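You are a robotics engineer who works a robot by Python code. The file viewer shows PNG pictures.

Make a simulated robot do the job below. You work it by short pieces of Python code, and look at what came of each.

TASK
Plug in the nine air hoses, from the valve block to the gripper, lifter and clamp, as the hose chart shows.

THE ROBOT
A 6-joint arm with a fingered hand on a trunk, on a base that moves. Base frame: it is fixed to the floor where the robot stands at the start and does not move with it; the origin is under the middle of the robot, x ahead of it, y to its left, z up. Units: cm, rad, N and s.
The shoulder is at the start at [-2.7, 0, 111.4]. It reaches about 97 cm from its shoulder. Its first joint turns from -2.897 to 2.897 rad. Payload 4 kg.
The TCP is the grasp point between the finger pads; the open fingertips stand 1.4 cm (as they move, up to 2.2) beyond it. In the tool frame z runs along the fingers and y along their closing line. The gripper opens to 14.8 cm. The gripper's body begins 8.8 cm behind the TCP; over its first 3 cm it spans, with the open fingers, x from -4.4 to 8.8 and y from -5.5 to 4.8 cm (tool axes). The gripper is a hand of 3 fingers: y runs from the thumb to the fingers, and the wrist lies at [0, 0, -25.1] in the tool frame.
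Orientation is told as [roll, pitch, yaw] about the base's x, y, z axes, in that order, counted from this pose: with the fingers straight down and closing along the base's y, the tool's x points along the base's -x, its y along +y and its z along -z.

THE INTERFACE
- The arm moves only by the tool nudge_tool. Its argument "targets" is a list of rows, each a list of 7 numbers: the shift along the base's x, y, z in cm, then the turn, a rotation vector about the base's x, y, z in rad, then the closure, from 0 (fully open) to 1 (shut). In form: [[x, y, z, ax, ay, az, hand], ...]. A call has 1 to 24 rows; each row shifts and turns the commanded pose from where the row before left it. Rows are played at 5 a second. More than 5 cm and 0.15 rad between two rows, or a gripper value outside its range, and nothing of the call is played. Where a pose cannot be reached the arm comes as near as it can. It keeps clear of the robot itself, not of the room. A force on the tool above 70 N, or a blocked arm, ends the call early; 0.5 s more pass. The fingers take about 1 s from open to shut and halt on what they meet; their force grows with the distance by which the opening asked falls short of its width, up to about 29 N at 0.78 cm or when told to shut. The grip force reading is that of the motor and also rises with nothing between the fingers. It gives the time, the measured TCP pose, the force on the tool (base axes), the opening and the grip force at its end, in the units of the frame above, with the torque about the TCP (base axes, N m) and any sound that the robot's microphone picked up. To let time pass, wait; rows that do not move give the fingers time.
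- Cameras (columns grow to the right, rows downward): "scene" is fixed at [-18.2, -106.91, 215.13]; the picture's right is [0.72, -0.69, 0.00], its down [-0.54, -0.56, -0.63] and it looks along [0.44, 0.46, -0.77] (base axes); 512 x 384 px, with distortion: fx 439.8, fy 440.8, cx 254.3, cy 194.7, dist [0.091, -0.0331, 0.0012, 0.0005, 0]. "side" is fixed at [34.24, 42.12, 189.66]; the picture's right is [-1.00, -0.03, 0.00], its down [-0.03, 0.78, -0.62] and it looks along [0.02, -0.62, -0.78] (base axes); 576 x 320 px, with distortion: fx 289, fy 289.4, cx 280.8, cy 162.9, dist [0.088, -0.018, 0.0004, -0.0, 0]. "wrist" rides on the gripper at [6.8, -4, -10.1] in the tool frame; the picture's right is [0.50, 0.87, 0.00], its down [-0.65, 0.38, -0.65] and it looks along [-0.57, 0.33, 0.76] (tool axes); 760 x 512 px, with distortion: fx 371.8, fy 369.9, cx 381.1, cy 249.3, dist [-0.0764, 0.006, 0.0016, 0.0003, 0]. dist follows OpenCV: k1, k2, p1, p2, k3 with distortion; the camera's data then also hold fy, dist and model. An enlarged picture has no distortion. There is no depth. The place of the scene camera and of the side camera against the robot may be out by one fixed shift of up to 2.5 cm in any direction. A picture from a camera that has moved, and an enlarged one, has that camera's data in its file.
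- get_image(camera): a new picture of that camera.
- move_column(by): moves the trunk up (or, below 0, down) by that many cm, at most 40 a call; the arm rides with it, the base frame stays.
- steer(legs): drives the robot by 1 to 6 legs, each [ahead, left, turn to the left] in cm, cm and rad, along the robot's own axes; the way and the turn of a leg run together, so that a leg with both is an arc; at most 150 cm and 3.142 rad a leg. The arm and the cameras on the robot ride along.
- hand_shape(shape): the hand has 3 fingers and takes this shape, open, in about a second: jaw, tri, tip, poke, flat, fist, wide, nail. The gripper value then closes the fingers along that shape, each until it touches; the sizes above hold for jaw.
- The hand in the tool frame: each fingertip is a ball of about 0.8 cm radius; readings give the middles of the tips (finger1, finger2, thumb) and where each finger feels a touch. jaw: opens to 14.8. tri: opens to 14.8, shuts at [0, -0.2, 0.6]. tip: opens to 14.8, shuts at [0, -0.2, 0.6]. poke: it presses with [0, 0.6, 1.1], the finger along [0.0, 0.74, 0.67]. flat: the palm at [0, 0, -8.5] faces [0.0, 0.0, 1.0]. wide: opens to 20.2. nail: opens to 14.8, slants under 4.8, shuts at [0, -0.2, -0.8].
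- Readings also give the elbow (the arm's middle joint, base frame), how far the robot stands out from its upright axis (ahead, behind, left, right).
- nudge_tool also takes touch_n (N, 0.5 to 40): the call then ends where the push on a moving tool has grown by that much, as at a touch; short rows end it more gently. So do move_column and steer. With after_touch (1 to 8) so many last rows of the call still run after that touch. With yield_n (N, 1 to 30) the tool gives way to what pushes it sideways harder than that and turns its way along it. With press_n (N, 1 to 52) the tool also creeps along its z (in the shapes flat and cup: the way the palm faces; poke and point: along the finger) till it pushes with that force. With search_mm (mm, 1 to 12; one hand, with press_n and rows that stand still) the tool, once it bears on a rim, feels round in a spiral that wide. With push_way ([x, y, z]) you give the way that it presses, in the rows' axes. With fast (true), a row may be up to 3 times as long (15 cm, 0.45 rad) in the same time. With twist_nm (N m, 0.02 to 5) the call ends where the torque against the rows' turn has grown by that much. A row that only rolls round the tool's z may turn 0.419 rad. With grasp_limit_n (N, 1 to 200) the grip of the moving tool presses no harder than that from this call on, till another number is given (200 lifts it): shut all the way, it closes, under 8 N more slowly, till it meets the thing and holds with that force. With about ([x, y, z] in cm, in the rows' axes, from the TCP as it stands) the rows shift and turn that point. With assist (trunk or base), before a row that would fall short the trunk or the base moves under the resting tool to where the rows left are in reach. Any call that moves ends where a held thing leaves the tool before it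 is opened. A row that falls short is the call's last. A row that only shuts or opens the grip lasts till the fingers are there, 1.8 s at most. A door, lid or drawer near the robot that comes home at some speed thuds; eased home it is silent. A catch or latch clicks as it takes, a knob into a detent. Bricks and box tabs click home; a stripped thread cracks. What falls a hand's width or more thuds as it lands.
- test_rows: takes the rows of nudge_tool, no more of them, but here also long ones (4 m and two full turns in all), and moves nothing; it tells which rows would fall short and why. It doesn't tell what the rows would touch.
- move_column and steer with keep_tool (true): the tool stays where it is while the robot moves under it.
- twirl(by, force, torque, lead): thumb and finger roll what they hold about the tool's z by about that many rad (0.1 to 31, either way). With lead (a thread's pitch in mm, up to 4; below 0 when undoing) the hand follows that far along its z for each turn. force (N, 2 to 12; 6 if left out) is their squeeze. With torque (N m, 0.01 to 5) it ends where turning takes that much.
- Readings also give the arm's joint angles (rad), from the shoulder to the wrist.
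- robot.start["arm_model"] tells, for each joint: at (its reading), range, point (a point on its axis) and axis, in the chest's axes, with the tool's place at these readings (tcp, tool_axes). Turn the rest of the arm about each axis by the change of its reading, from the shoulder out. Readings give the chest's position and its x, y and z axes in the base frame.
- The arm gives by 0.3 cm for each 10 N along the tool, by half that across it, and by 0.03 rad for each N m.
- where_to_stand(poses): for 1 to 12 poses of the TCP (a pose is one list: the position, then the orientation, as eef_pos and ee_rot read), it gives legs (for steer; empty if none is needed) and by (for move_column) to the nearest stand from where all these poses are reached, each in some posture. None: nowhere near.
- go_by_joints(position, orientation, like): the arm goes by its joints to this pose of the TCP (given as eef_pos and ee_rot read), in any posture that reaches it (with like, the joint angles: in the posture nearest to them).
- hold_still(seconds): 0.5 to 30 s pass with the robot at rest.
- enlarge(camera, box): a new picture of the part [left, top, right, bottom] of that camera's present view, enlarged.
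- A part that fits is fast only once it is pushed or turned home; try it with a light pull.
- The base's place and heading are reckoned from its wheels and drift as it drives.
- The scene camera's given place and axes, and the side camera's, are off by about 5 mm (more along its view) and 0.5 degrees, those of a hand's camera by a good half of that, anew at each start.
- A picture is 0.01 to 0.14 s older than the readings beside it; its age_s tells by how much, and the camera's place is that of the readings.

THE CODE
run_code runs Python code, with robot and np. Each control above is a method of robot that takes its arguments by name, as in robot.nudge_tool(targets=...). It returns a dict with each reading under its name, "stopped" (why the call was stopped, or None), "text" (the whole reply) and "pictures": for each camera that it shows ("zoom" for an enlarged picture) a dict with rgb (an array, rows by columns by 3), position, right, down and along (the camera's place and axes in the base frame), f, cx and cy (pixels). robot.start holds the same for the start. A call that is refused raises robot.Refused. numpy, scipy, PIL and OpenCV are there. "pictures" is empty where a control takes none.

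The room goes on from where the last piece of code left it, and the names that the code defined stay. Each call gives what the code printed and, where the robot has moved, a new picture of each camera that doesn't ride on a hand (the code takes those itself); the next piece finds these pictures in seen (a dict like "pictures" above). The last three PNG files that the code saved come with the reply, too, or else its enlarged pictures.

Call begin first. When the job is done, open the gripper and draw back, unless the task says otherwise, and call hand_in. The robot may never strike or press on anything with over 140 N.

Request:
begin()

```text
The code runs in /workdir/runs/start0.
t: 0.0
eef_pos: [-3.78, -43.13, 119.37]
ee_rot: [0.0, 0.0, 0.0]
force: [0.2, 1.4, 0.2]
moment: [-0.01, 0.02, 0.01]
gripper_width: 14.8
finger_force: 0.0
shape: jaw
fingertips: [[7.15, 4.09, 0.59], [-7.1, 4.11, 0.56], [0.03, -8.23, 0.57]]
joint angles: [1.705, 0.141, 0.0, 1.656, 0.145, 1.367, 2.976]
elbow: [1.35, -8.92, 147.48]
trunk travel left (down, up): [-26.4, 5.2]
robot x, y, heading: [-0.39, -0.15, 0.002]
stands out: [26.0, 28.5, 36.0, 52.2]
chest position: [-5.68, -0.05, 111.73]
chest axes: [[0.9898, 0.0, -0.1426], [0.0, 1.0, 0.0], [0.1426, 0.0, 0.9898]]
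at 0 s; pictures: scene, side
```

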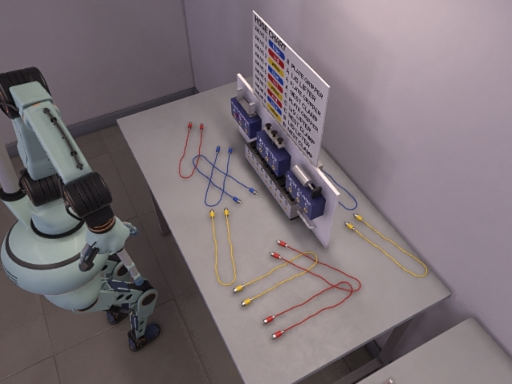

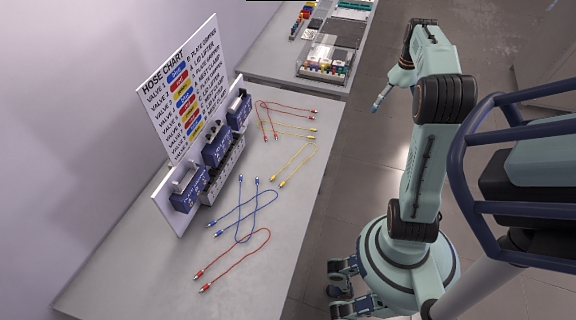

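```python
import json
from PIL import Image
print(robot.start.keys())
print(robot.start['text'])
print(robot.start['arm_model'])
def save(p,name): Image.fromarray(np.asarray(p['rgb']).astype(np.uint8)).save(name)
r=robot.enlarge(camera='side',box=[120,0,260,180]); print({k:v for k,v in r['pictures']['zoom'].items() if k!='rgb'}, r['pictures']['zoom']['rgb'].shape); save(r['pictures']['zoom'],'a.png')
r=robot.enlarge(camera='scene',box=[230,0,350,170]); save(r['pictures']['zoom'],'b.png')
r=robot.enlarge(camera='scene',box=[220,80,350,250]); save(r['pictures']['zoom'],'c.png')
```

```text
dict_keys(['stopped', 'text', 't', 'eef_pos', 'ee_rot', 'force', 'moment', 'gripper_width', 'finger_force', 'shape', 'fingertips', 'joint angles', 'elbow', 'trunk travel left (down, up)', 'robot x, y, heading', 'stands out', 'chest position', 'chest axes', 'pictures', 'arm_model'])
t: 0.0
eef_pos: [-3.78, -43.13, 119.37]
ee_rot: [0.0, 0.0, 0.0]
force: [0.2, 1.4, 0.2]
moment: [-0.01, 0.02, 0.01]
gripper_width: 14.8
finger_force: 0.0
shape: jaw
fingertips: [[7.15, 4.09, 0.59], [-7.1, 4.11, 0.56], [0.03, -8.23, 0.57]]
joint angles: [1.705, 0.141, 0.0, 1.656, 0.145, 1.367, 2.976]
elbow: [1.35, -8.92, 147.48]
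trunk travel left (down, up): [-26.4, 5.2]
robot x, y, heading: [-0.39, -0.15, 0.002]
stands out: [26.0, 28.5, 36.0, 52.2]
chest position: [-5.68, -0.05, 111.73]
chest axes: [[0.9898, 0.0, -0.1426], [0.0, 1.0, 0.0], [0.1426, 0.0, 0.9898]]
{'at': [1.70519, 0.14085, 0.0, 1.65579, 0.14556, 1.36659, 2.97579], 'range': [[-2.86234, 2.86234], [-1.46608, 2.05949], [0.0, 0.0], [0.03491, 2.56563], [-2.86234, 2.86234], [-2.00713, 2.00713], [-3.00197, 3.00197]], 'point': [[3.0, 0.0, -16.75], [3.0, 0.0, 0.0], [2.79, -1.56, 11.12], [1.79, -8.94, 36.54], [0.23, -20.46, 37.77], [-2.84, -43.16, 32.5], [-1.83, -43.16, 25.58]], 'axis': [[0.0, 0.0, -1.0], [0.991, -0.134, 0.0], [0.0, 0.0, 0.0], [0.991, -0.134, 0.0], [-0.1306, -0.9658, -0.2239], [0.9762, -0.1648, 0.1413], [0.1433, 0.0, -0.9897]], 'slides': [False, False, False, False, False, False, False], 'tcp': [0.75, -43.16, 7.69], 'tool_axes': [[-0.9897, -0.0003, -0.1433], [-0.0003, 1.0, 0.0], [0.1433, 0.0, -0.9897]]}
{'position': array([ 34.24,  42.12, 189.66]), 'right': array([-0.9994, -0.0341,  0.    ]), 'down': array([-0.0267,  0.7832, -0.6212]), 'along': array([ 0.0212, -0.6208, -0.7837]), 'f': 526.2, 'cx': 449.3, 'cy': 288.9, 'age_s': 0.125} (320, 576, 3)
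at 0 s; pictures: a.png, b.png, c.png
```

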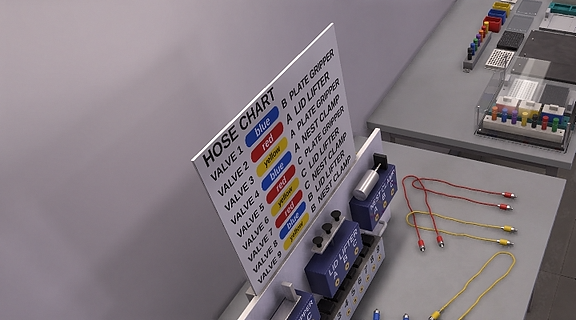

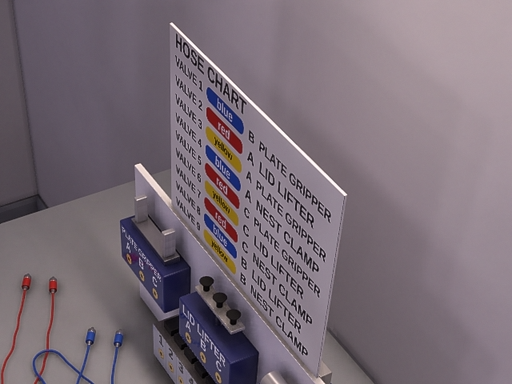

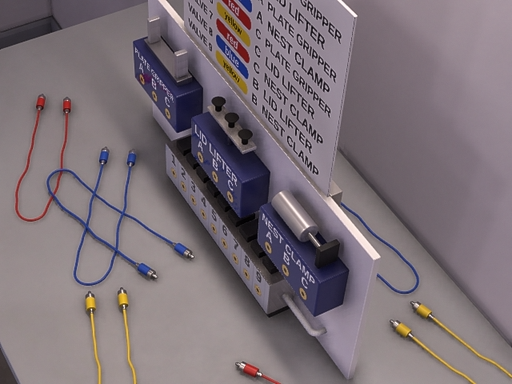

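```python
import time
def zoom(cam,box,name,scale=1):
    r=robot.enlarge(camera=cam,box=box); p=r['pictures']['zoom']
    im=Image.fromarray(np.asarray(p['rgb']).astype(np.uint8))
    if scale!=1: im=im.resize((int(im.width*scale),int(im.height*scale)),Image.LANCZOS)
    im.save(name); return p
z1=zoom('scene',[222,85,302,175],'a.png',2)
z2=zoom('scene',[262,155,342,245],'b.png',2)
z3=zoom('side',[150,130,280,250],'c.png',2)
```

```text
at 0 s; pictures: a.png, b.png, c.png
```

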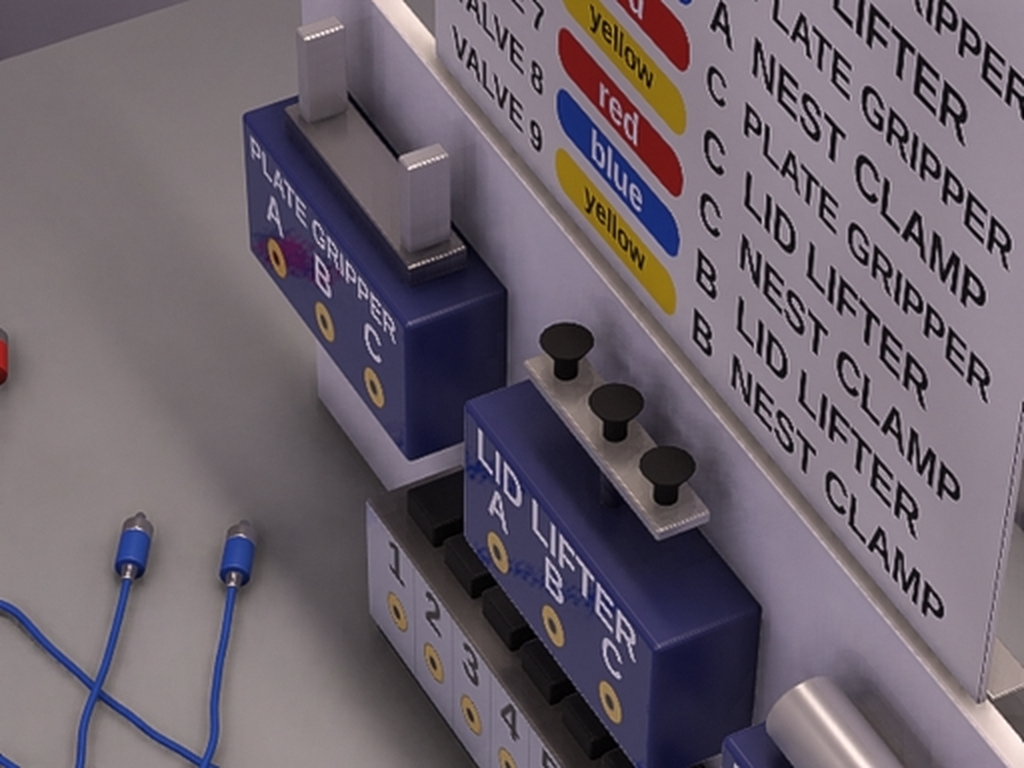

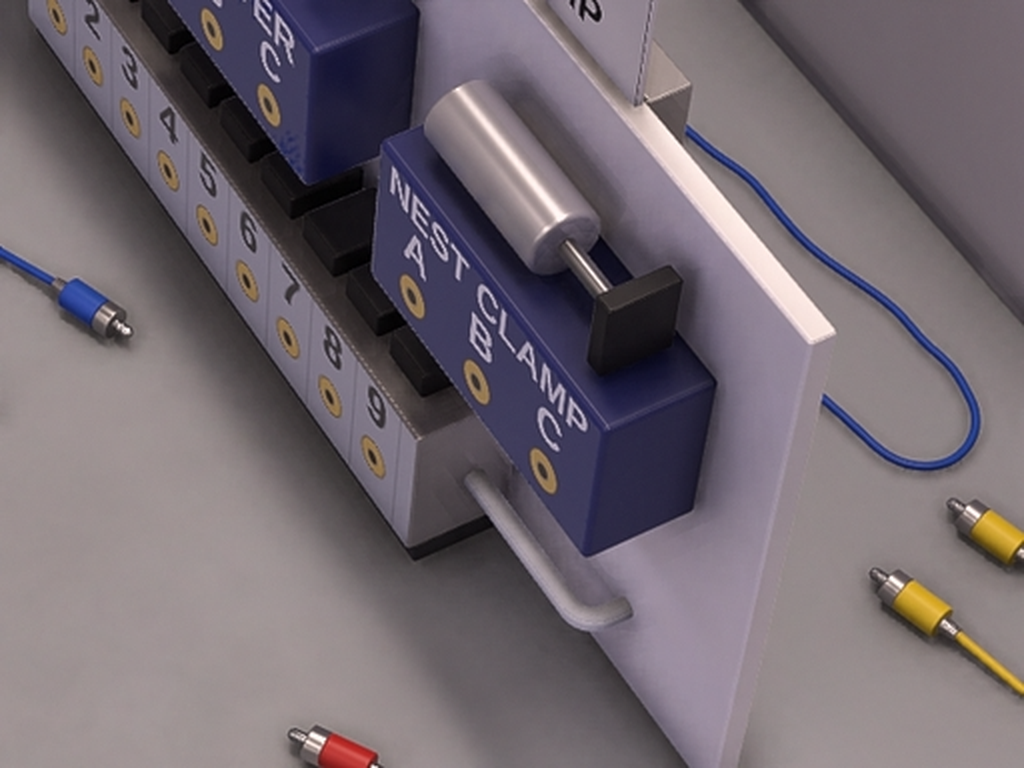

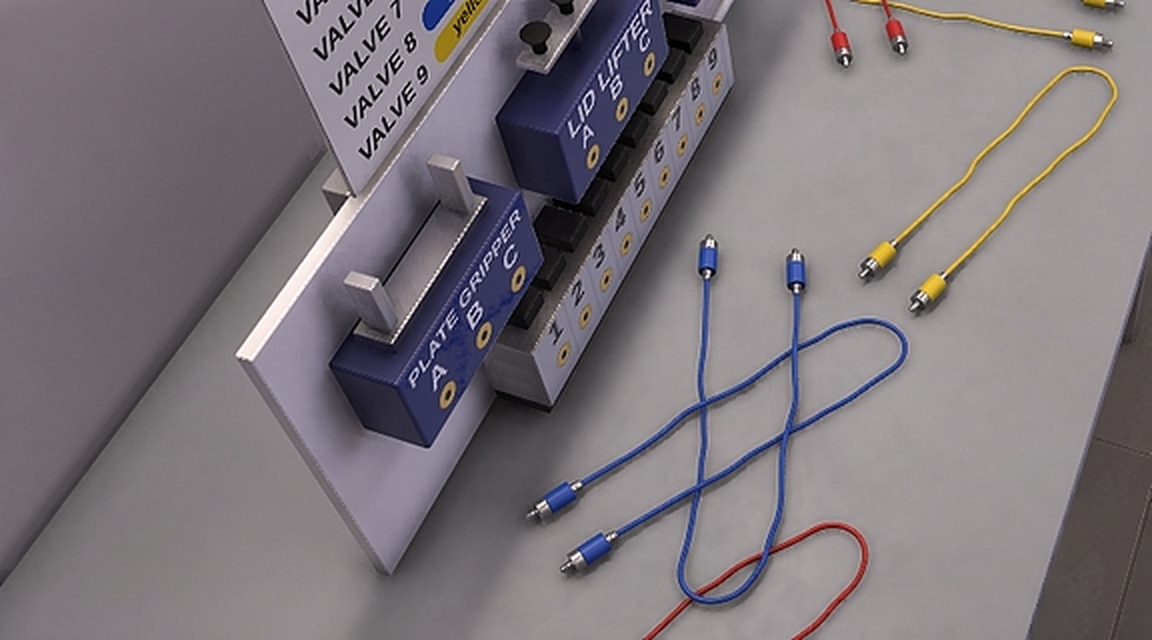

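```python
import cv2
from scipy.spatial.transform import Rotation as Rot
np.set_printoptions(precision=3,suppress=True,linewidth=160)
for k,p in robot.start['pictures'].items(): print(k,{a:b for a,b in p.items() if a!='rgb'})
for z in (z1,z2,z3): print({a:b for a,b in z.items() if a!='rgb'})
def ray(p,uv):
    u,v=uv; fx=p['f']; fy=p.get('fy',fx)
    if p.get('dist') is not None and np.any(np.array(p['dist'])!=0):
        K=np.array([[fx,0,p['cx']],[0,fy,p['cy']],[0,0,1.]])
        x,y=cv2.undistortPointsIter(np.array([[[u,v]]],float),K,np.array(p['dist'],float),None,None,(3,50,1e-9))[0,0]
    else: x,y=(u-p['cx'])/fx,(v-p['cy'])/fy
    d=x*np.array(p['right'])+y*np.array(p['down'])+np.array(p['along'])
    return np.array(p['position'],float),d/np.linalg.norm(d)
def proj(p,X):
    X=np.atleast_2d(X)-np.array(p['position']); M=np.array([p['right'],p['down'],p['along']])
    c=X@M.T; fx=p['f']; fy=p.get('fy',fx)
    K=np.array([[fx,0,p['cx']],[0,fy,p['cy']],[0,0,1.]])
    d=np.array(p['dist'],float) if p.get('dist') is not None else np.zeros(5)
    return cv2.projectPoints(c.astype(float),np.zeros(3),np.zeros(3),K,d)[0][:,0,:]
def tri(obs):
    A=np.zeros((3,3));b=np.zeros(3);rs=[]
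    for p,uv in obs:
        o,d=ray(p,uv); M=np.eye(3)-np.outer(d,d); A+=M;b+=M@o; rs.append((o,M))
    X=np.linalg.solve(A,b); return X,[round(float(np.linalg.norm(M@(X-o))),2) for o,M in rs]
def onz(p,uv,z):
    o,d=ray(p,uv); return o+d*(z-o[2])/d[2]
h=lambda u,v:((u+.5)/2-.5,(v+.5)/2-.5)
for n,a,za,b in [('GA',(277,258),z1,(448,394)),('GB',(324,322),z1,(484,336)),('GC',(374,387),z1,(518,279)),('LA',(497,552),z1,(593,156)),('LB',(552,626),z1,(622,109)),('LC',(610,702),z1,(650,64)),('V1',(397,610),z1,(564,354)),('V2',(433,662),z1,(585,316)),('V5',(206,226),z2,(646,210)),('V9',(373,457),z2,(717,83)),('plugtip',(140,515),z1,(710,236)),('plugtip2',(126,331),z2,(710,236)),('plug',(134,545),z1,(563,497)),('plug',(238,553),z1,(596,548))]:
    print(n,*tri([(za,h(*a)),(z3,h(*b))]))
```

```text
scene {'position': array([ -18.2 , -106.91,  215.13]), 'right': array([ 0.721, -0.693,  0.   ]), 'down': array([-0.537, -0.559, -0.632]), 'along': array([ 0.438,  0.456, -0.775]), 'f': 439.8, 'cx': 254.3, 'cy': 194.7, 'fy': 440.8, 'dist': array([ 0.091, -0.033,  0.001,  0.001,  0.   ]), 'model': 'radial', 'age_s': 0.11}
wrist {'position': array([-10.62, -46.97, 129.42]), 'right': array([-0.501,  0.865,  0.001]), 'down': array([0.654, 0.378, 0.655]), 'along': array([ 0.567,  0.329, -0.756]), 'f': 371.8, 'cx': 381.1, 'cy': 249.3, 'fy': 369.9, 'dist': array([-0.076,  0.006,  0.002,  0.   ,  0.   ]), 'model': 'radial', 'age_s': 0.118}
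side {'position': array([ 34.24,  42.12, 189.66]), 'right': array([-0.999, -0.034,  0.   ]), 'down': array([-0.027,  0.783, -0.621]), 'along': array([ 0.021, -0.621, -0.784]), 'f': 289.0, 'cx': 280.8, 'cy': 162.9, 'fy': 289.4, 'dist': array([ 0.088, -0.018,  0.   , -0.   ,  0.   ]), 'model': 'radial', 'age_s': 0.125}
{'position': array([ -18.2 , -106.91,  215.13]), 'right': array([ 0.721, -0.693,  0.   ]), 'down': array([-0.537, -0.559, -0.632]), 'along': array([ 0.438,  0.456, -0.775]), 'f': 1890.3, 'cx': 222.9, 'cy': 468.3, 'age_s': 0.11}
{'position': array([ -18.2 , -106.91,  215.13]), 'right': array([ 0.721, -0.693,  0.   ]), 'down': array([-0.537, -0.559, -0.632]), 'along': array([ 0.438,  0.456, -0.775]), 'f': 1883.5, 'cx': 52.4, 'cy': 169.4, 'age_s': 0.11}
{'position': array([ 34.24,  42.12, 189.66]), 'right': array([-0.999, -0.034,  0.   ]), 'down': array([-0.027,  0.783, -0.621]), 'along': array([ 0.021, -0.621, -0.784]), 'f': 776.1, 'cx': 461.7, 'cy': 88.1, 'age_s': 0.125}
GA [ 66.55   -7.644 103.27 ] [0.17, 0.17]
GB [ 65.226 -12.147 103.169] [0.19, 0.19]
GC [ 63.903 -16.746 103.187] [0.22, 0.22]
LA [ 60.666 -27.627 103.176] [0.26, 0.26]
LB [ 59.312 -32.204 103.128] [0.29, 0.29]
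LC [ 57.956 -36.807 103.107] [0.34, 0.34]
V1 [ 63.386 -18.469  90.964] [0.29, 0.29]
V2 [ 62.39  -21.908  90.898] [0.27, 0.27]
V5 [ 59.319 -32.231  90.787] [0.33, 0.33]
V9 [ 55.293 -46.028  90.799] [0.39, 0.39]
plugtip [ 50.159 -18.184 106.319] [0.39, 0.39]
plugtip2 [ 54.528 -32.17   87.57 ] [0.33, 0.33]
plug [59.805 -6.417 90.363] [1.45, 1.45]
plug [61.749 -6.503 85.591] [2.34, 2.34]
at 0 s; pictures: none, as the robot has not moved
```

```python
za=zoom('scene',[160,105,280,225],'a.png',2)
zb=zoom('scene',[195,195,385,350],'b.png',2)
zc=zoom('side',[240,85,340,195],'c.png',2)
```

```text
at 0 s; pictures: a.png, b.png, c.png
```

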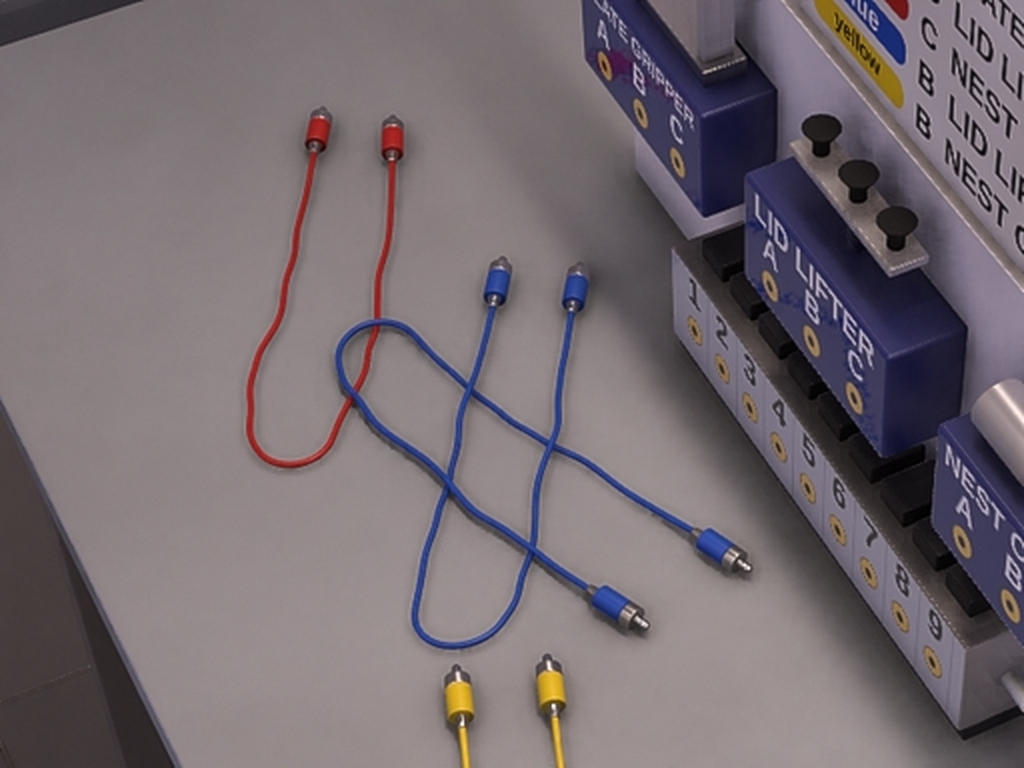

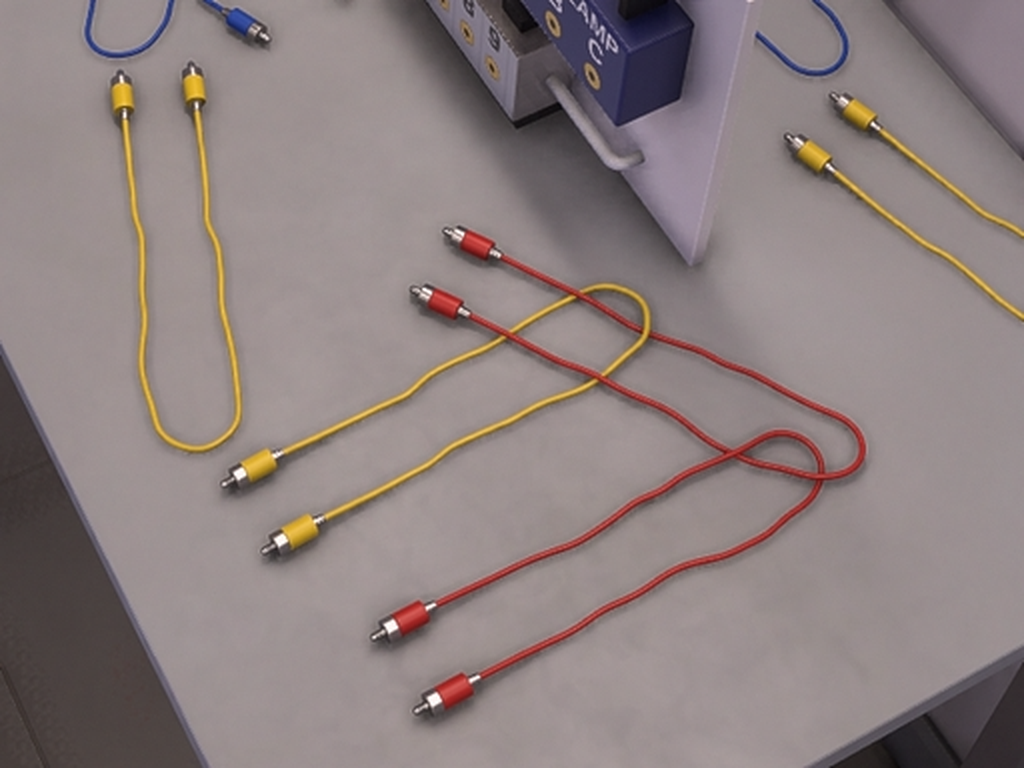

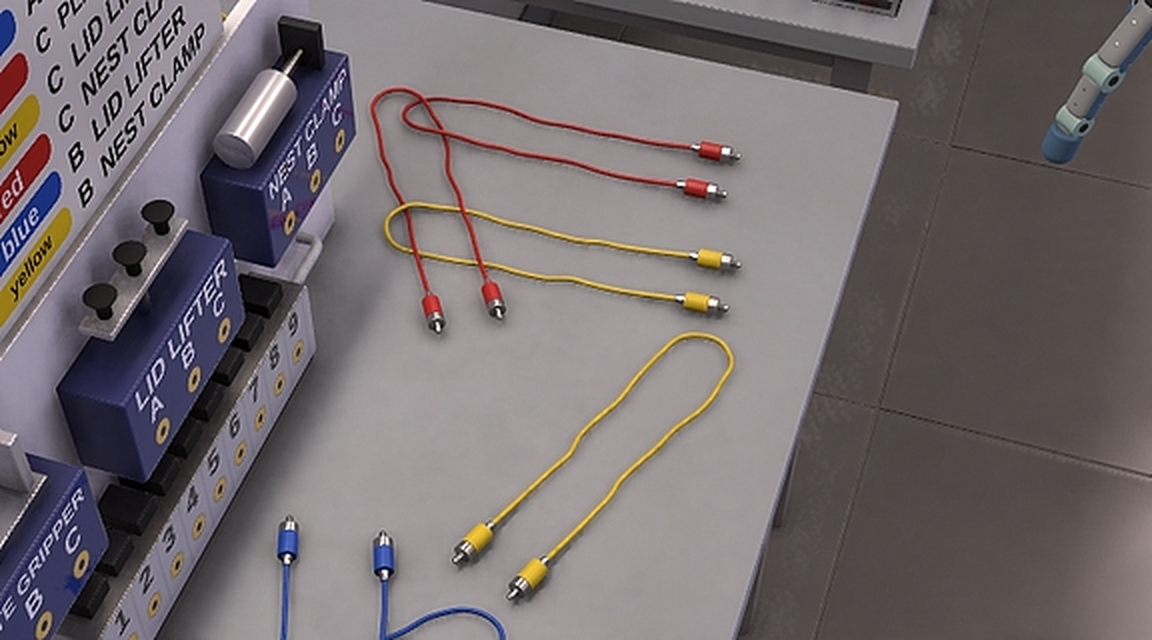

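```python
for n,pa,a,pb,b in [('b1',za,(715,546),zc,(288,543)),('b2',za,(610,603),zc,(384,559)),('y1',zb,(194,88),zc,(479,538)),('y2',zb,(122,97),zc,(535,573)),('y3',zb,(259,465),zc,(697,302)),('y4',zb,(300,530),zc,(710,259)),('r1',zb,(411,615),zc,(697,188)),('r2',zb,(454,689),zc,(710,151)),('r3',zb,(477,245),zc,(432,307)),('r4',zb,(444,302),zc,(492,295)),('NA',z2,(412,296),zc,(290,224)),('NB',z2,(476,382),zc,(315,181)),('NC',z2,(543,471),zc,(339,141))]:
    print(n,*tri([(pa,h(*a)),(pb,h(*b))]))
def ortho(p,z,x0,x1,y0,y1,res=0.1,O=None,ex=None,ey=None):
    # picture: right = -y (ey), up = +x
    xs=np.arange(x1,x0,-res); ys=np.arange(y1,y0,-res)
    X,Y=np.meshgrid(xs,ys,indexing='ij')
    P=np.stack([X,Y,np.full_like(X,z)],-1).reshape(-1,3)
    c=(P-np.array(p['position']))@np.array([p['right'],p['down'],p['along']]).T
    x=c[:,0]/c[:,2];y=c[:,1]/c[:,2]
    d=p.get('dist'); 
    if d is not None:
        r2=x*x+y*y; k=1+d[0]*r2+d[1]*r2*r2
        x,y=x*k+2*d[2]*x*y+d[3]*(r2+2*x*x),y*k+d[2]*(r2+2*y*y)+2*d[3]*x*y
    u=(x*p['f']+p['cx']).reshape(X.shape).astype(np.float32); v=(y*p.get('fy',p['f'])+p['cy']).reshape(X.shape).astype(np.float32)
    u[(c[:,2]<0).reshape(X.shape)]=-10
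    return cv2.remap(np.asarray(p['rgb']).astype(np.uint8),u,v,cv2.INTER_CUBIC)
im=ortho(robot.start['pictures']['scene'],87.5,10,110,-110,30,0.125).copy()
for x in range(10,111,10): cv2.line(im,(0,int((110-x)*8)),(im.shape[1],int((110-x)*8)),(0,0,0),1); cv2.putText(im,str(x),(0,int((110-x)*8)),0,0.5,(255,255,255))
for y in range(-110,31,10): cv2.line(im,(int((30-y)*8),0),(int((30-y)*8),im.shape[0]),(0,0,0),1); cv2.putText(im,str(y),(int((30-y)*8),15),0,0.5,(255,255,255))
Image.fromarray(im).save('a.png')
save(robot.start['pictures']['wrist'],'b.png')
```

```text
b1 [ 54.322 -29.725  87.66 ] [0.28, 0.28]
b2 [ 47.089 -28.565  87.582] [0.25, 0.25]
y1 [ 40.378 -30.759  87.601] [0.43, 0.43]
y2 [ 36.131 -27.762  87.592] [0.42, 0.42]
y3 [ 23.553 -55.802  87.177] [0.52, 0.52]
y4 [ 22.33  -60.867  87.204] [0.56, 0.56]
r1 [ 23.255 -69.616  87.29 ] [0.64, 0.64]
r2 [ 21.893 -74.632  87.176] [0.6, 0.6]
r3 [ 45.442 -54.15   87.527] [0.42, 0.42]
r4 [ 40.57  -55.722  87.501] [0.46, 0.46]
NA [ 54.788 -47.636 102.975] [0.43, 0.43]
NB [ 53.437 -52.254 103.006] [0.41, 0.41]
NC [ 52.113 -56.844 102.969] [0.42, 0.42]
at 0 s; pictures: a.png, b.png
```

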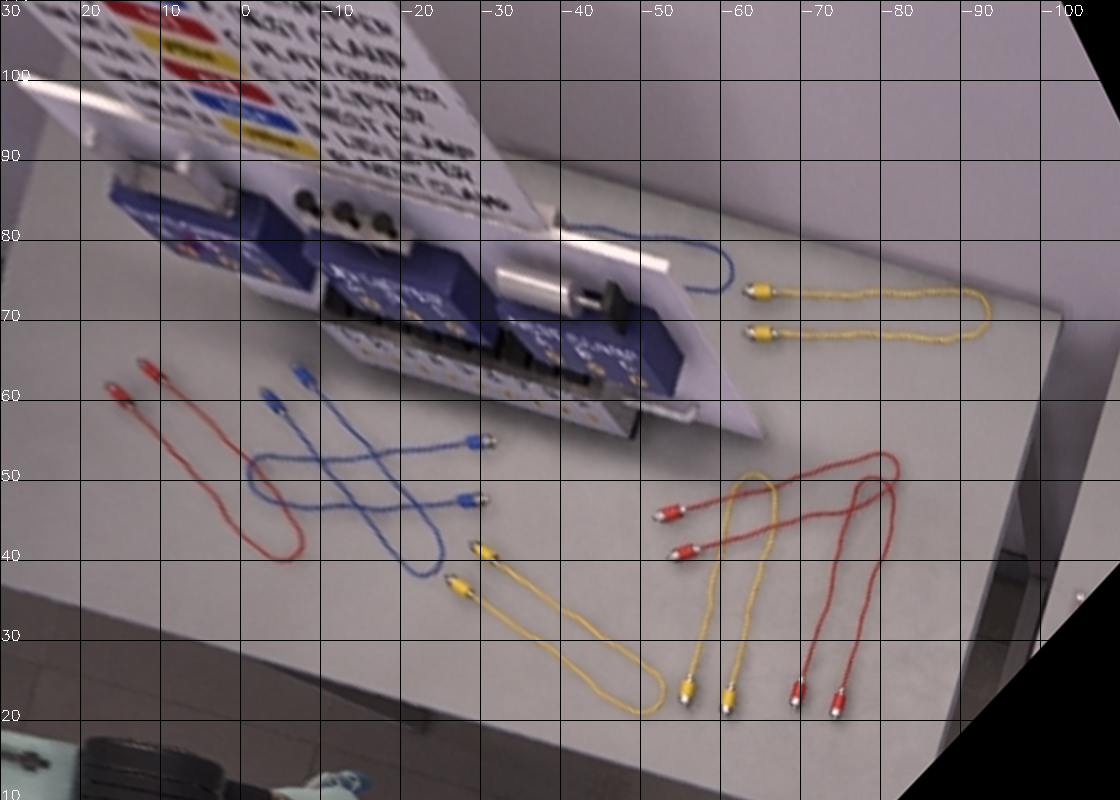

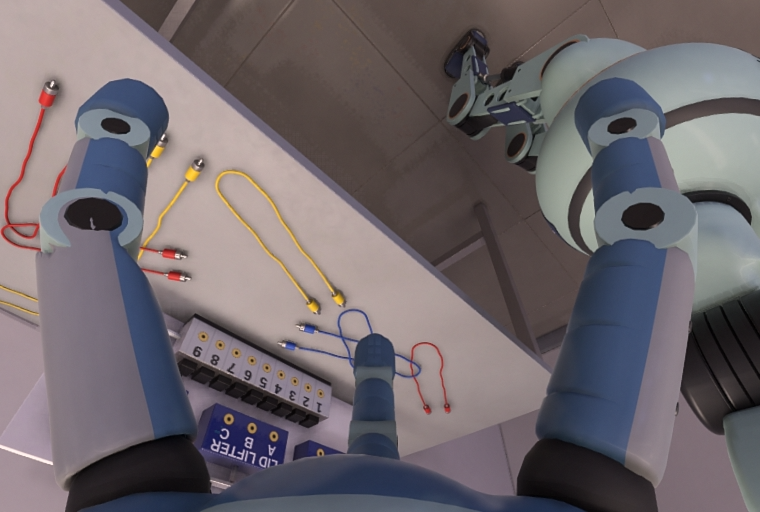

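```python
paths={}
for sh in ['jaw','tip','nail','tri']:
    r=robot.hand_shape(shape=sh)
    print(sh); paths[sh]=[]
    for c in [0,0.3,0.5,0.6,0.7,0.8,0.87,0.93,1.0]:
        r=robot.nudge_tool(targets=[[0,0,0,0,0,0,c]]*2)
        print(c,r['gripper_width'],r['finger_force'],r['fingertips'])
        paths[sh].append((c,r['gripper_width'],r['fingertips']))
        if c==0.87: save(robot.get_image(camera='wrist')['pictures']['wrist'],f'{sh}.png')
print(r['text'])
```

```text
jaw
0 14.8 0.0 [[7.15, 4.09, 0.59], [-7.1, 4.11, 0.56], [0.03, -8.23, 0.57]]
0.3 10.34 0.1 [[5.07, 3.02, 0.65], [-5.16, 2.98, 0.6], [-0.04, -6.01, 0.58]]
0.5 7.34 0.1 [[3.85, 2.22, 0.46], [-3.85, 2.2, 0.58], [0.05, -4.49, 0.56]]
0.6 6.01 0.1 [[3.25, 1.88, 0.69], [-3.2, 1.93, 0.6], [-0.06, -3.86, 0.59]]
0.7 4.54 0.2 [[2.62, 1.5, 0.52], [-2.49, 1.52, 0.46], [0.01, -3.02, 0.44]]
0.8 2.78 0.0 [[1.64, 0.97, 0.47], [-1.7, 1.1, 0.51], [0.01, -2.05, 0.41]]
0.87 1.75 0.1 [[1.13, 0.55, 0.41], [-1.15, 0.59, 0.38], [0.0, -1.51, 0.51]]
0.93 0.96 0.0 [[1.15, 0.61, 0.64], [-1.15, 0.59, 0.63], [0.03, -1.25, 0.67]]
1.0 0.0 29.0 [[0.57, 0.31, 0.48], [-0.47, 0.34, 0.54], [0.02, -0.63, 0.52]]
tip
0 14.81 0.0 [[7.09, 4.06, 0.64], [-7.14, 4.07, 0.51], [0.05, -8.23, 0.61]]
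0.3 10.06 0.1 [[5.22, 3.02, 0.65], [-5.23, 3.04, 0.56], [0.04, -5.89, 0.57]]
0.5 7.31 0.1 [[3.91, 2.18, 0.56], [-3.87, 2.17, 0.65], [-0.04, -4.51, 0.63]]
0.6 5.81 0.0 [[3.21, 1.8, 0.56], [-3.17, 1.79, 0.49], [-0.02, -3.65, 0.58]]
0.7 4.47 0.1 [[2.44, 1.51, 0.62], [-2.54, 1.47, 0.62], [-0.02, -3.0, 0.57]]
0.8 3.15 0.1 [[1.93, 1.07, 0.51], [-1.95, 1.16, 0.47], [0.0, -2.21, 0.53]]
0.87 1.94 0.2 [[1.2, 0.7, 0.43], [-1.18, 0.74, 0.41], [0.03, -1.48, 0.52]]
0.93 0.9 0.1 [[0.6, 0.39, 0.29], [-0.62, 0.31, 0.35], [-0.01, -0.99, 0.37]]
1.0 0.03 29.3 [[0.48, 0.39, 0.57], [-0.53, 0.42, 0.58], [-0.08, -0.53, 0.51]]
nail
0 14.75 0.1 [[7.05, 4.01, 0.6], [-7.12, 4.14, 0.54], [-0.05, -8.38, 0.5]]
0.3 10.29 0.1 [[5.08, 2.99, 0.6], [-5.09, 2.98, 0.62], [0.02, -5.98, 0.54]]
0.5 7.26 0.0 [[3.7, 2.19, 0.65], [-3.8, 2.17, 0.63], [-0.02, -4.45, 0.64]]
0.6 5.68 0.0 [[3.1, 1.82, -0.24], [-3.1, 1.9, -0.24], [0.02, -3.59, -0.16]]
0.7 4.22 0.1 [[2.39, 1.36, -0.89], [-2.44, 1.43, -0.94], [0.02, -3.04, -0.84]]
0.8 2.76 0.1 [[1.89, 1.09, -0.84], [-1.92, 1.03, -0.78], [0.02, -2.33, -0.82]]
0.87 1.86 0.0 [[1.55, 0.92, -0.89], [-1.44, 0.9, -0.9], [0.0, -1.76, -0.92]]
0.93 1.01 0.1 [[1.2, 0.65, -0.83], [-1.09, 0.7, -0.78], [-0.04, -1.28, -0.81]]
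1.0 0.01 28.4 [[0.62, 0.32, -0.92], [-0.53, 0.22, -0.9], [0.04, -0.68, -0.95]]
tri
0 14.72 0.0 [[7.13, 4.14, 0.57], [-7.08, 4.11, 0.61], [-0.07, -8.18, 0.63]]
0.3 10.28 0.0 [[5.24, 2.87, 0.62], [-5.14, 2.98, 0.6], [0.04, -6.0, 0.45]]
0.5 7.33 0.1 [[3.85, 2.24, 0.57], [-3.95, 2.21, 0.62], [0.05, -4.51, 0.61]]
0.6 5.82 0.1 [[3.2, 1.82, 0.54], [-3.21, 1.78, 0.55], [-0.03, -3.8, 0.6]]
0.7 4.51 0.2 [[2.47, 1.59, 0.49], [-2.45, 1.52, 0.48], [0.03, -2.98, 0.64]]
0.8 2.9 0.0 [[1.8, 0.9, 0.42], [-1.82, 1.0, 0.4], [-0.02, -2.22, 0.64]]
0.87 1.94 0.0 [[1.27, 0.67, 0.52], [-1.29, 0.7, 0.47], [0.01, -1.55, 0.59]]
0.93 0.98 0.0 [[1.12, 0.6, 0.59], [-1.01, 0.61, 0.59], [-0.06, -1.32, 0.63]]
1.0 0.01 29.3 [[0.48, 0.29, 0.58], [-0.48, 0.26, 0.56], [0.02, -0.5, 0.51]]
t: 49.6
eef_pos: [-3.78, -43.13, 119.37]
ee_rot: [0.0, 0.0, 0.0]
force: [0.1, 0.3, 0.8]
mean force: [0.27, -0.23, -0.16]
moment: [-0.02, 0.02, 0.02]
gripper_width: 0.01
finger_force: 29.3
shape: tri
fingertips: [[0.48, 0.29, 0.58], [-0.48, 0.26, 0.56], [0.02, -0.5, 0.51]]
joint angles: [1.705, 0.141, 0.0, 1.656, 0.145, 1.367, 2.976]
elbow: [1.35, -8.92, 147.48]
joints allow a turn about the tool's z of: [0.0, -5.934]
trunk travel left (down, up): [-26.4, 5.2]
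robot x, y, heading: [-0.39, -0.15, 0.002]
stands out: [26.0, 28.5, 36.0, 49.2]
chest position: [-5.68, -0.05, 111.73]
chest axes: [[0.9898, 0.0, -0.1426], [0.0, 1.0, 0.0], [0.1426, 0.0, 0.9898]]
at 50 s; pictures: scene, side, tip.png, nail.png, tri.png
```

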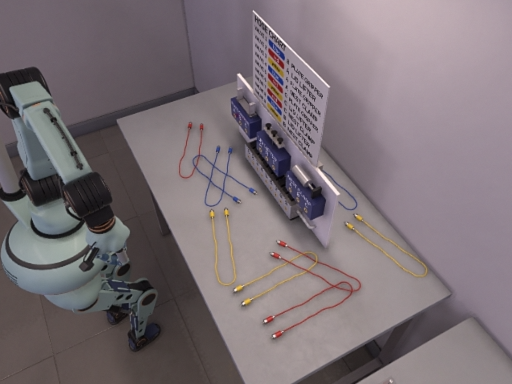

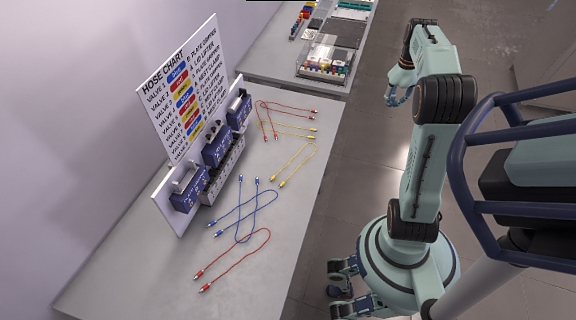

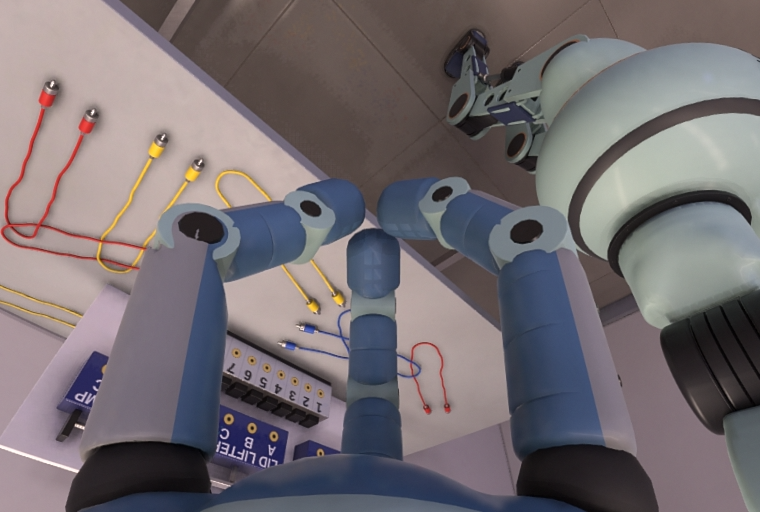

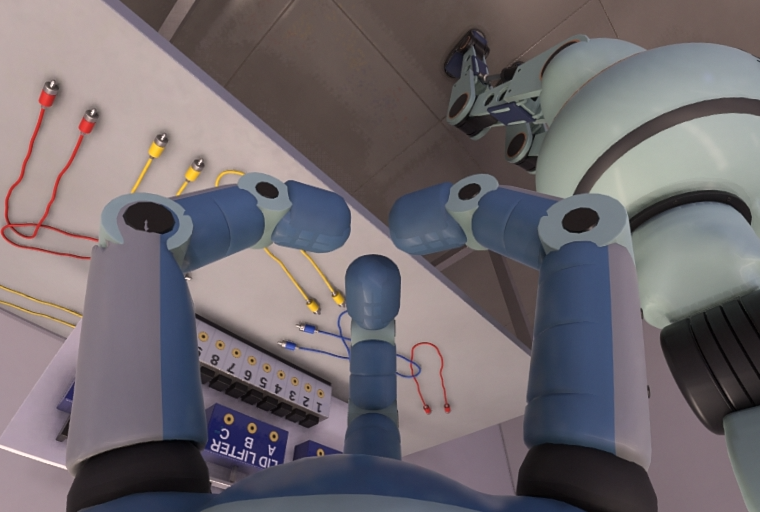

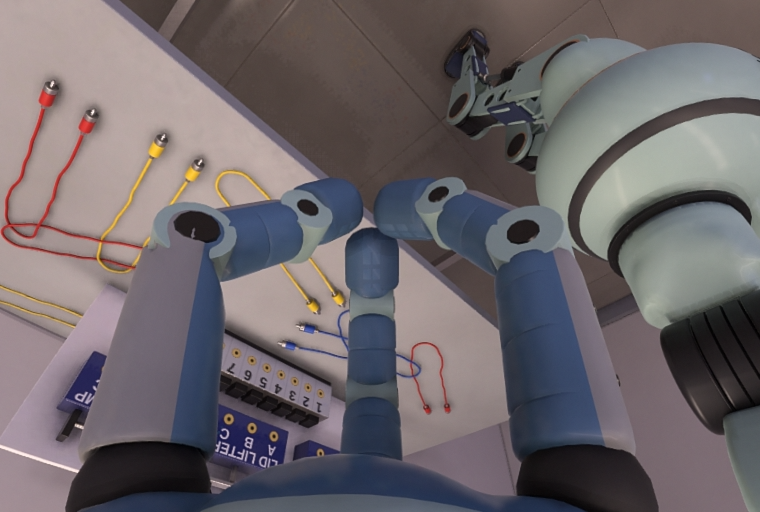

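```python
R0=np.diag([-1.,1,-1])
def Rof(rpy): return Rot.from_euler('xyz',rpy).as_matrix()@R0
def rpyof(R): return Rot.from_matrix(R@R0.T).as_euler('xyz')
S={'r':r,'c':1.0}
def upd(r):
    if 'eef_pos' in r: S['r']=r
    return r
def P(): return np.array(S['r']['eef_pos'],float)
def RR(): return Rof(S['r']['ee_rot'])
def Q(): return np.array(S['r']['joint angles'],float)
AM=robot.start['arm_model']
def fk(q,chest=None,axes=None,full=False):
    if chest is None: chest=S['r']['chest position']; axes=S['r']['chest axes']
    C=np.array(axes,float).T
    Rm=np.eye(3); t=np.zeros(3); pts=[]
    for i in range(7):
        a=np.array(AM['axis'][i],float); p=np.array(AM['point'][i],float)
        pts.append(Rm@p+t)
        if np.linalg.norm(a)<.5: continue
        Ri=Rot.from_rotvec(a/np.linalg.norm(a)*(q[i]-AM['at'][i])).as_matrix()
        t=Rm@(p-Ri@p)+t; Rm=Rm@Ri
    pos=C@(Rm@np.array(AM['tcp'])+t)+np.array(chest); R=C@Rm@np.array(AM['tool_axes']).T
    if full: return pos,R,np.array([C@p+np.array(chest) for p in pts])
    return pos,R
print(fk(Q(),full=True))
from scipy.optimize import least_squares
IDX=[0,1,3,4,5,6]; LO=np.array(AM['range'])[IDX,0]; HI=np.array(AM['range'])[IDX,1]
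def ik(p,R,q0=None,**kw):
    q0=Q() if q0 is None else np.array(q0,float)
    def f(x):
        q=np.zeros(7);q[IDX]=x; pp,Rr=fk(q,**kw)
        return np.r_[(pp-p)/20,Rot.from_matrix(Rr@R.T).as_rotvec()]
    s=least_squares(f,np.clip(q0[IDX],LO+1e-4,HI-1e-4),bounds=(LO,HI),max_nfev=60)
    q=np.zeros(7);q[IDX]=s.x; return q,float(np.linalg.norm(s.fun))
def ikall(p,R,**kw):
    out=[]; b=-np.arctan2(p[1]-S['r']['chest position'][1],p[0]-S['r']['chest position'][0])
    for a,w in [(0,1),(0,-1),(2,1),(-2,1),(2,-1),(-2,-1)]:
        for r7 in (-2,0,2):
            q,e=ik(p,R,[b,.5,0,1.5,a,w,r7],**kw)
            if e<2e-3 and not any(np.abs(q-o).max()<.05 for o in out): out.append(q)
    return out
def Rg(yaw,th,top='thumb'):
    # plug points along yaw (horizontal); tool z is th from the vertical toward it; that finger is on top / in front
    a=np.array([np.cos(yaw),np.sin(yaw),0]); up=np.array([0,0,1.])
    z=np.sin(th)*a-np.cos(th)*up; t=np.cos(th)*a+np.sin(th)*up
    y=-t; x=np.cross(y,z); R=np.stack([x,y,z],1)
    if top=='f1': R=R@Rot.from_rotvec([0,0,-2*np.pi/3]).as_matrix()
    if top=='f2': R=R@Rot.from_rotvec([0,0,2*np.pi/3]).as_matrix()
    return R
YB=-0.2856
for top in ('thumb','f1'):
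  for p,th in [([57,-31.5,92],1.05),([50,-56,104],1.05),([64,-7,104],1.05),([42,-25,88],1.05),([42,-25,100],0)]:
    print(top,p,th); [print('   ',q) for q in ikall(np.array(p,float),Rg(YB,th,top))]
```

```text
(array([ -3.846, -43.193, 119.22 ]), array([[-1.   , -0.   ,  0.   ],
       [-0.   ,  1.   ,  0.001],
       [-0.   ,  0.001, -1.   ]]), array([[ -5.099,  -0.05 ,  94.723],
       [ -2.711,  -0.05 , 111.302],
       [ -1.333,  -1.612, 122.338],
       [  1.303,  -8.996, 147.641],
       [ -0.064, -20.516, 149.076],
       [ -3.851, -43.215, 144.289],
       [ -3.841, -43.209, 137.295]]))
thumb [57, -31.5, 92] 1.05
    [ 0.571  0.675  0.     1.946 -0.446 -0.7   -2.865]
    [0.571 0.675 0.    1.946 2.696 0.701 0.276]
thumb [50, -56, 104] 1.05
    [ 1.017  0.723  0.     1.432 -1.473 -0.689 -1.99 ]
    [1.017 0.723 0.    1.432 1.669 0.689 1.151]
thumb [64, -7, 104] 1.05
    [ 0.018  0.381  0.     1.972 -2.588  0.449 -0.37 ]
    [ 0.018  0.381  0.     1.972  0.553 -0.449  2.772]
thumb [42, -25, 88] 1.05
    [0.642 0.668 0.    2.433 2.76  1.149 0.06 ]
thumb [42, -25, 100] 0
    [0.533 0.37  0.    1.71  0.09  0.94  2.846]
f1 [57, -31.5, 92] 1.05
    [ 0.571  0.675  0.     1.946  2.696  0.701 -1.818]
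    [ 0.571  0.675  0.     1.946 -0.446 -0.7    1.324]
f1 [50, -56, 104] 1.05
    [ 1.018  0.724  0.     1.432  1.669  0.689 -0.943]
    [ 1.017  0.724  0.     1.431 -1.473 -0.689  2.199]
f1 [64, -7, 104] 1.05
    [ 0.018  0.381  0.     1.973 -2.589  0.449 -2.464]
    [ 0.019  0.381  0.     1.972  0.552 -0.449  0.678]
f1 [42, -25, 88] 1.05
    [ 0.643  0.668  0.     2.432  2.759  1.149 -2.034]
    [ 0.643  0.668  0.     2.432 -0.383 -1.149  1.107]
f1 [42, -25, 100] 0
    [0.533 0.37  0.    1.711 0.09  0.94  0.751]
at 50 s; pictures: none, as the robot has not moved
```

```python
def brief(r,tips=False):
    s=f"t={r['t']} pos={r['eef_pos']} F={r.get('mean force',r['force'])} M={r['moment']} w={r['gripper_width']} gf={r['finger_force']} q={r['joint angles']}"
    if r['stopped']: s+=f"\n  STOPPED: {r['stopped']}"
    known={'stopped','text','t','eef_pos','ee_rot','force','moment','gripper_width','finger_force','shape','fingertips','joint angles','elbow','trunk travel left (down, up)','robot x, y, heading','stands out','chest position','chest axes','pictures','mean force',"joints allow a turn about the tool's z of"}
    ex={k:v for k,v in r.items() if k not in known}
    if ex: s+=f"\n  {ex}"
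    if tips: s+=f"\n  tips {r['fingertips']}"
    print(s)
def rows_to(p0,Ra,p1,Rb,c,step=4.0,astep=0.13,n=None):
    dp=np.array(p1,float)-p0; rv=Rot.from_matrix(Rb@Ra.T).as_rotvec()
    if n is None: n=max(1,int(np.ceil(max(np.linalg.norm(dp)/step,np.linalg.norm(rv)/astep))))
    return [list(map(float,np.r_[dp/n,rv/n,c]))]*n
def nudge(rows,**kw):
    r=None
    for i in range(0,len(rows),24):
        r=upd(robot.nudge_tool(targets=[list(map(float,x)) for x in rows[i:i+24]],**kw)); S['c']=rows[min(i+23,len(rows)-1)][6]
        if r['stopped']: break
    return r
def move(p=None,R=None,c=None,step=4.0,astep=0.13,quiet=True,**kw):
    p=P() if p is None else np.array(p,float); R=RR() if R is None else R; c=S['c'] if c is None else c
    r=nudge(rows_to(P(),RR(),p,R,c,step,astep),**kw)
    if r['stopped'] or not quiet: brief(r)
    return r
def grip(c,n=2,**kw): return nudge([[0,0,0,0,0,0,c]]*n,**kw)
def wimg(name=None):
    p=robot.get_image(camera='wrist')['pictures']['wrist']
    if name: save(p,name)
    return p
upd(robot.hand_shape(shape='tip')); S['c']=0
Rt=Rg(YB,0.5,'f1'); pt=np.array([42,-26,102.])
q,e=ik(pt,Rt,[0.533,0.37,0,1.711,0.09,0.5,0.751]); print(q,e)
r=upd(robot.go_by_joints(position=pt.tolist(),orientation=rpyof(Rt).tolist(),like=q.tolist())); brief(r); print(r['text'])
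w1=wimg('a.png')
```

```text
[0.629 0.15  0.    2.114 0.716 0.362 0.104] 7.330559561375415e-10
t=53.9 pos=[42.01, -26.11, 101.96] F=[0.0, 0.7, 0.1] M=[0.0, 0.01, -0.03] w=14.8 gf=0.0 q=[0.628, 0.154, 0.0, 2.112, 0.716, 0.361, 0.101]
t: 53.9
eef_pos: [42.01, -26.11, 101.96]
ee_rot: [0.268, 0.428, -2.843]
force: [0.0, 0.7, 0.1]
moment: [0.0, 0.01, -0.03]
gripper_width: 14.8
finger_force: 0.0
shape: tip
fingertips: [[7.1, 4.08, 0.59], [-7.11, 4.08, 0.64], [0.02, -8.2, 0.64]]
joint angles: [0.628, 0.154, 0.0, 2.112, 0.716, 0.361, 0.101]
elbow: [10.22, -5.43, 146.29]
trunk travel left (down, up): [-26.4, 5.2]
robot x, y, heading: [-0.39, -0.15, 0.002]
stands out: [50.5, 28.5, 36.0, 33.2]
chest position: [-5.69, -0.07, 111.73]
chest axes: [[0.9898, 0.0, -0.1426], [0.0, 1.0, 0.0001], [0.1426, -0.0001, 0.9898]]
at 54 s; pictures: scene, side, a.png
```

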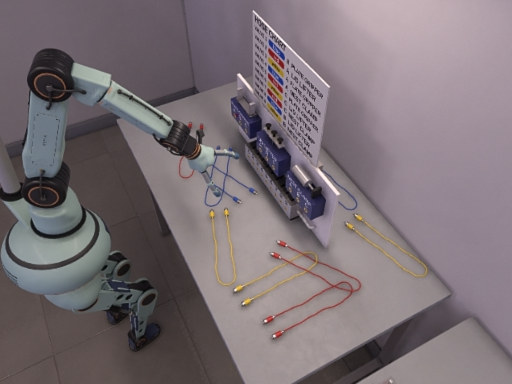

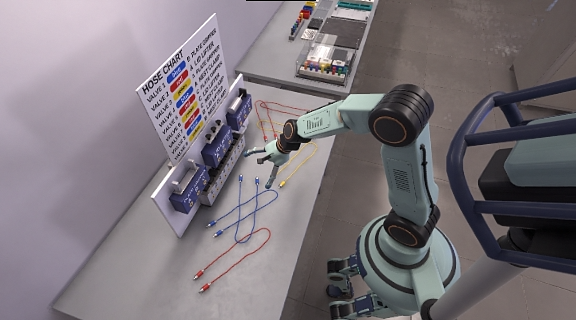

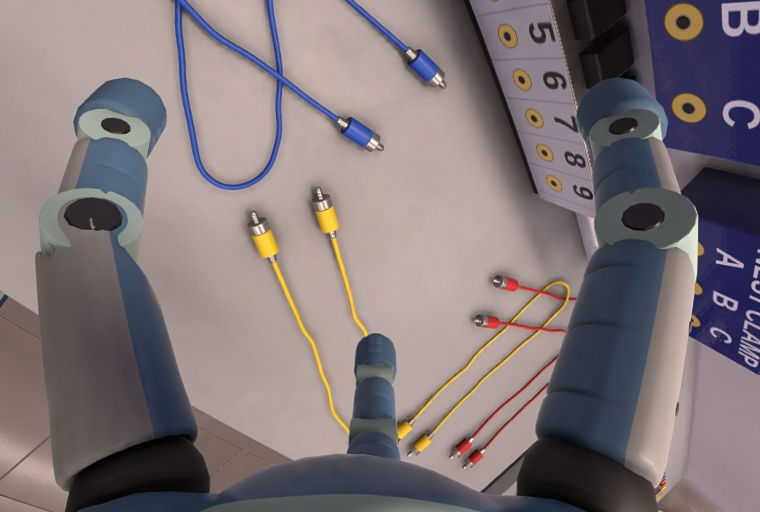

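```python
zw1=zoom('wrist',[230,170,360,280],'a.png',1.4)
zw2=zoom('wrist',[470,0,610,110],'b.png',1.4)
print({a:b for a,b in zw1.items() if a!='rgb'})
zs=zoom('side',[200,70,340,190],'c.png',2)
```

```text
{'position': array([ 42.5 , -19.02, 112.68]), 'right': array([ 0.591, -0.692,  0.414]), 'down': array([-0.802, -0.448,  0.395]), 'along': array([-0.088, -0.566, -0.82 ]), 'f': 1689.7, 'cx': 777.4, 'cy': 369.2, 'age_s': 0.102}
at 54 s; pictures: a.png, b.png, c.png
```

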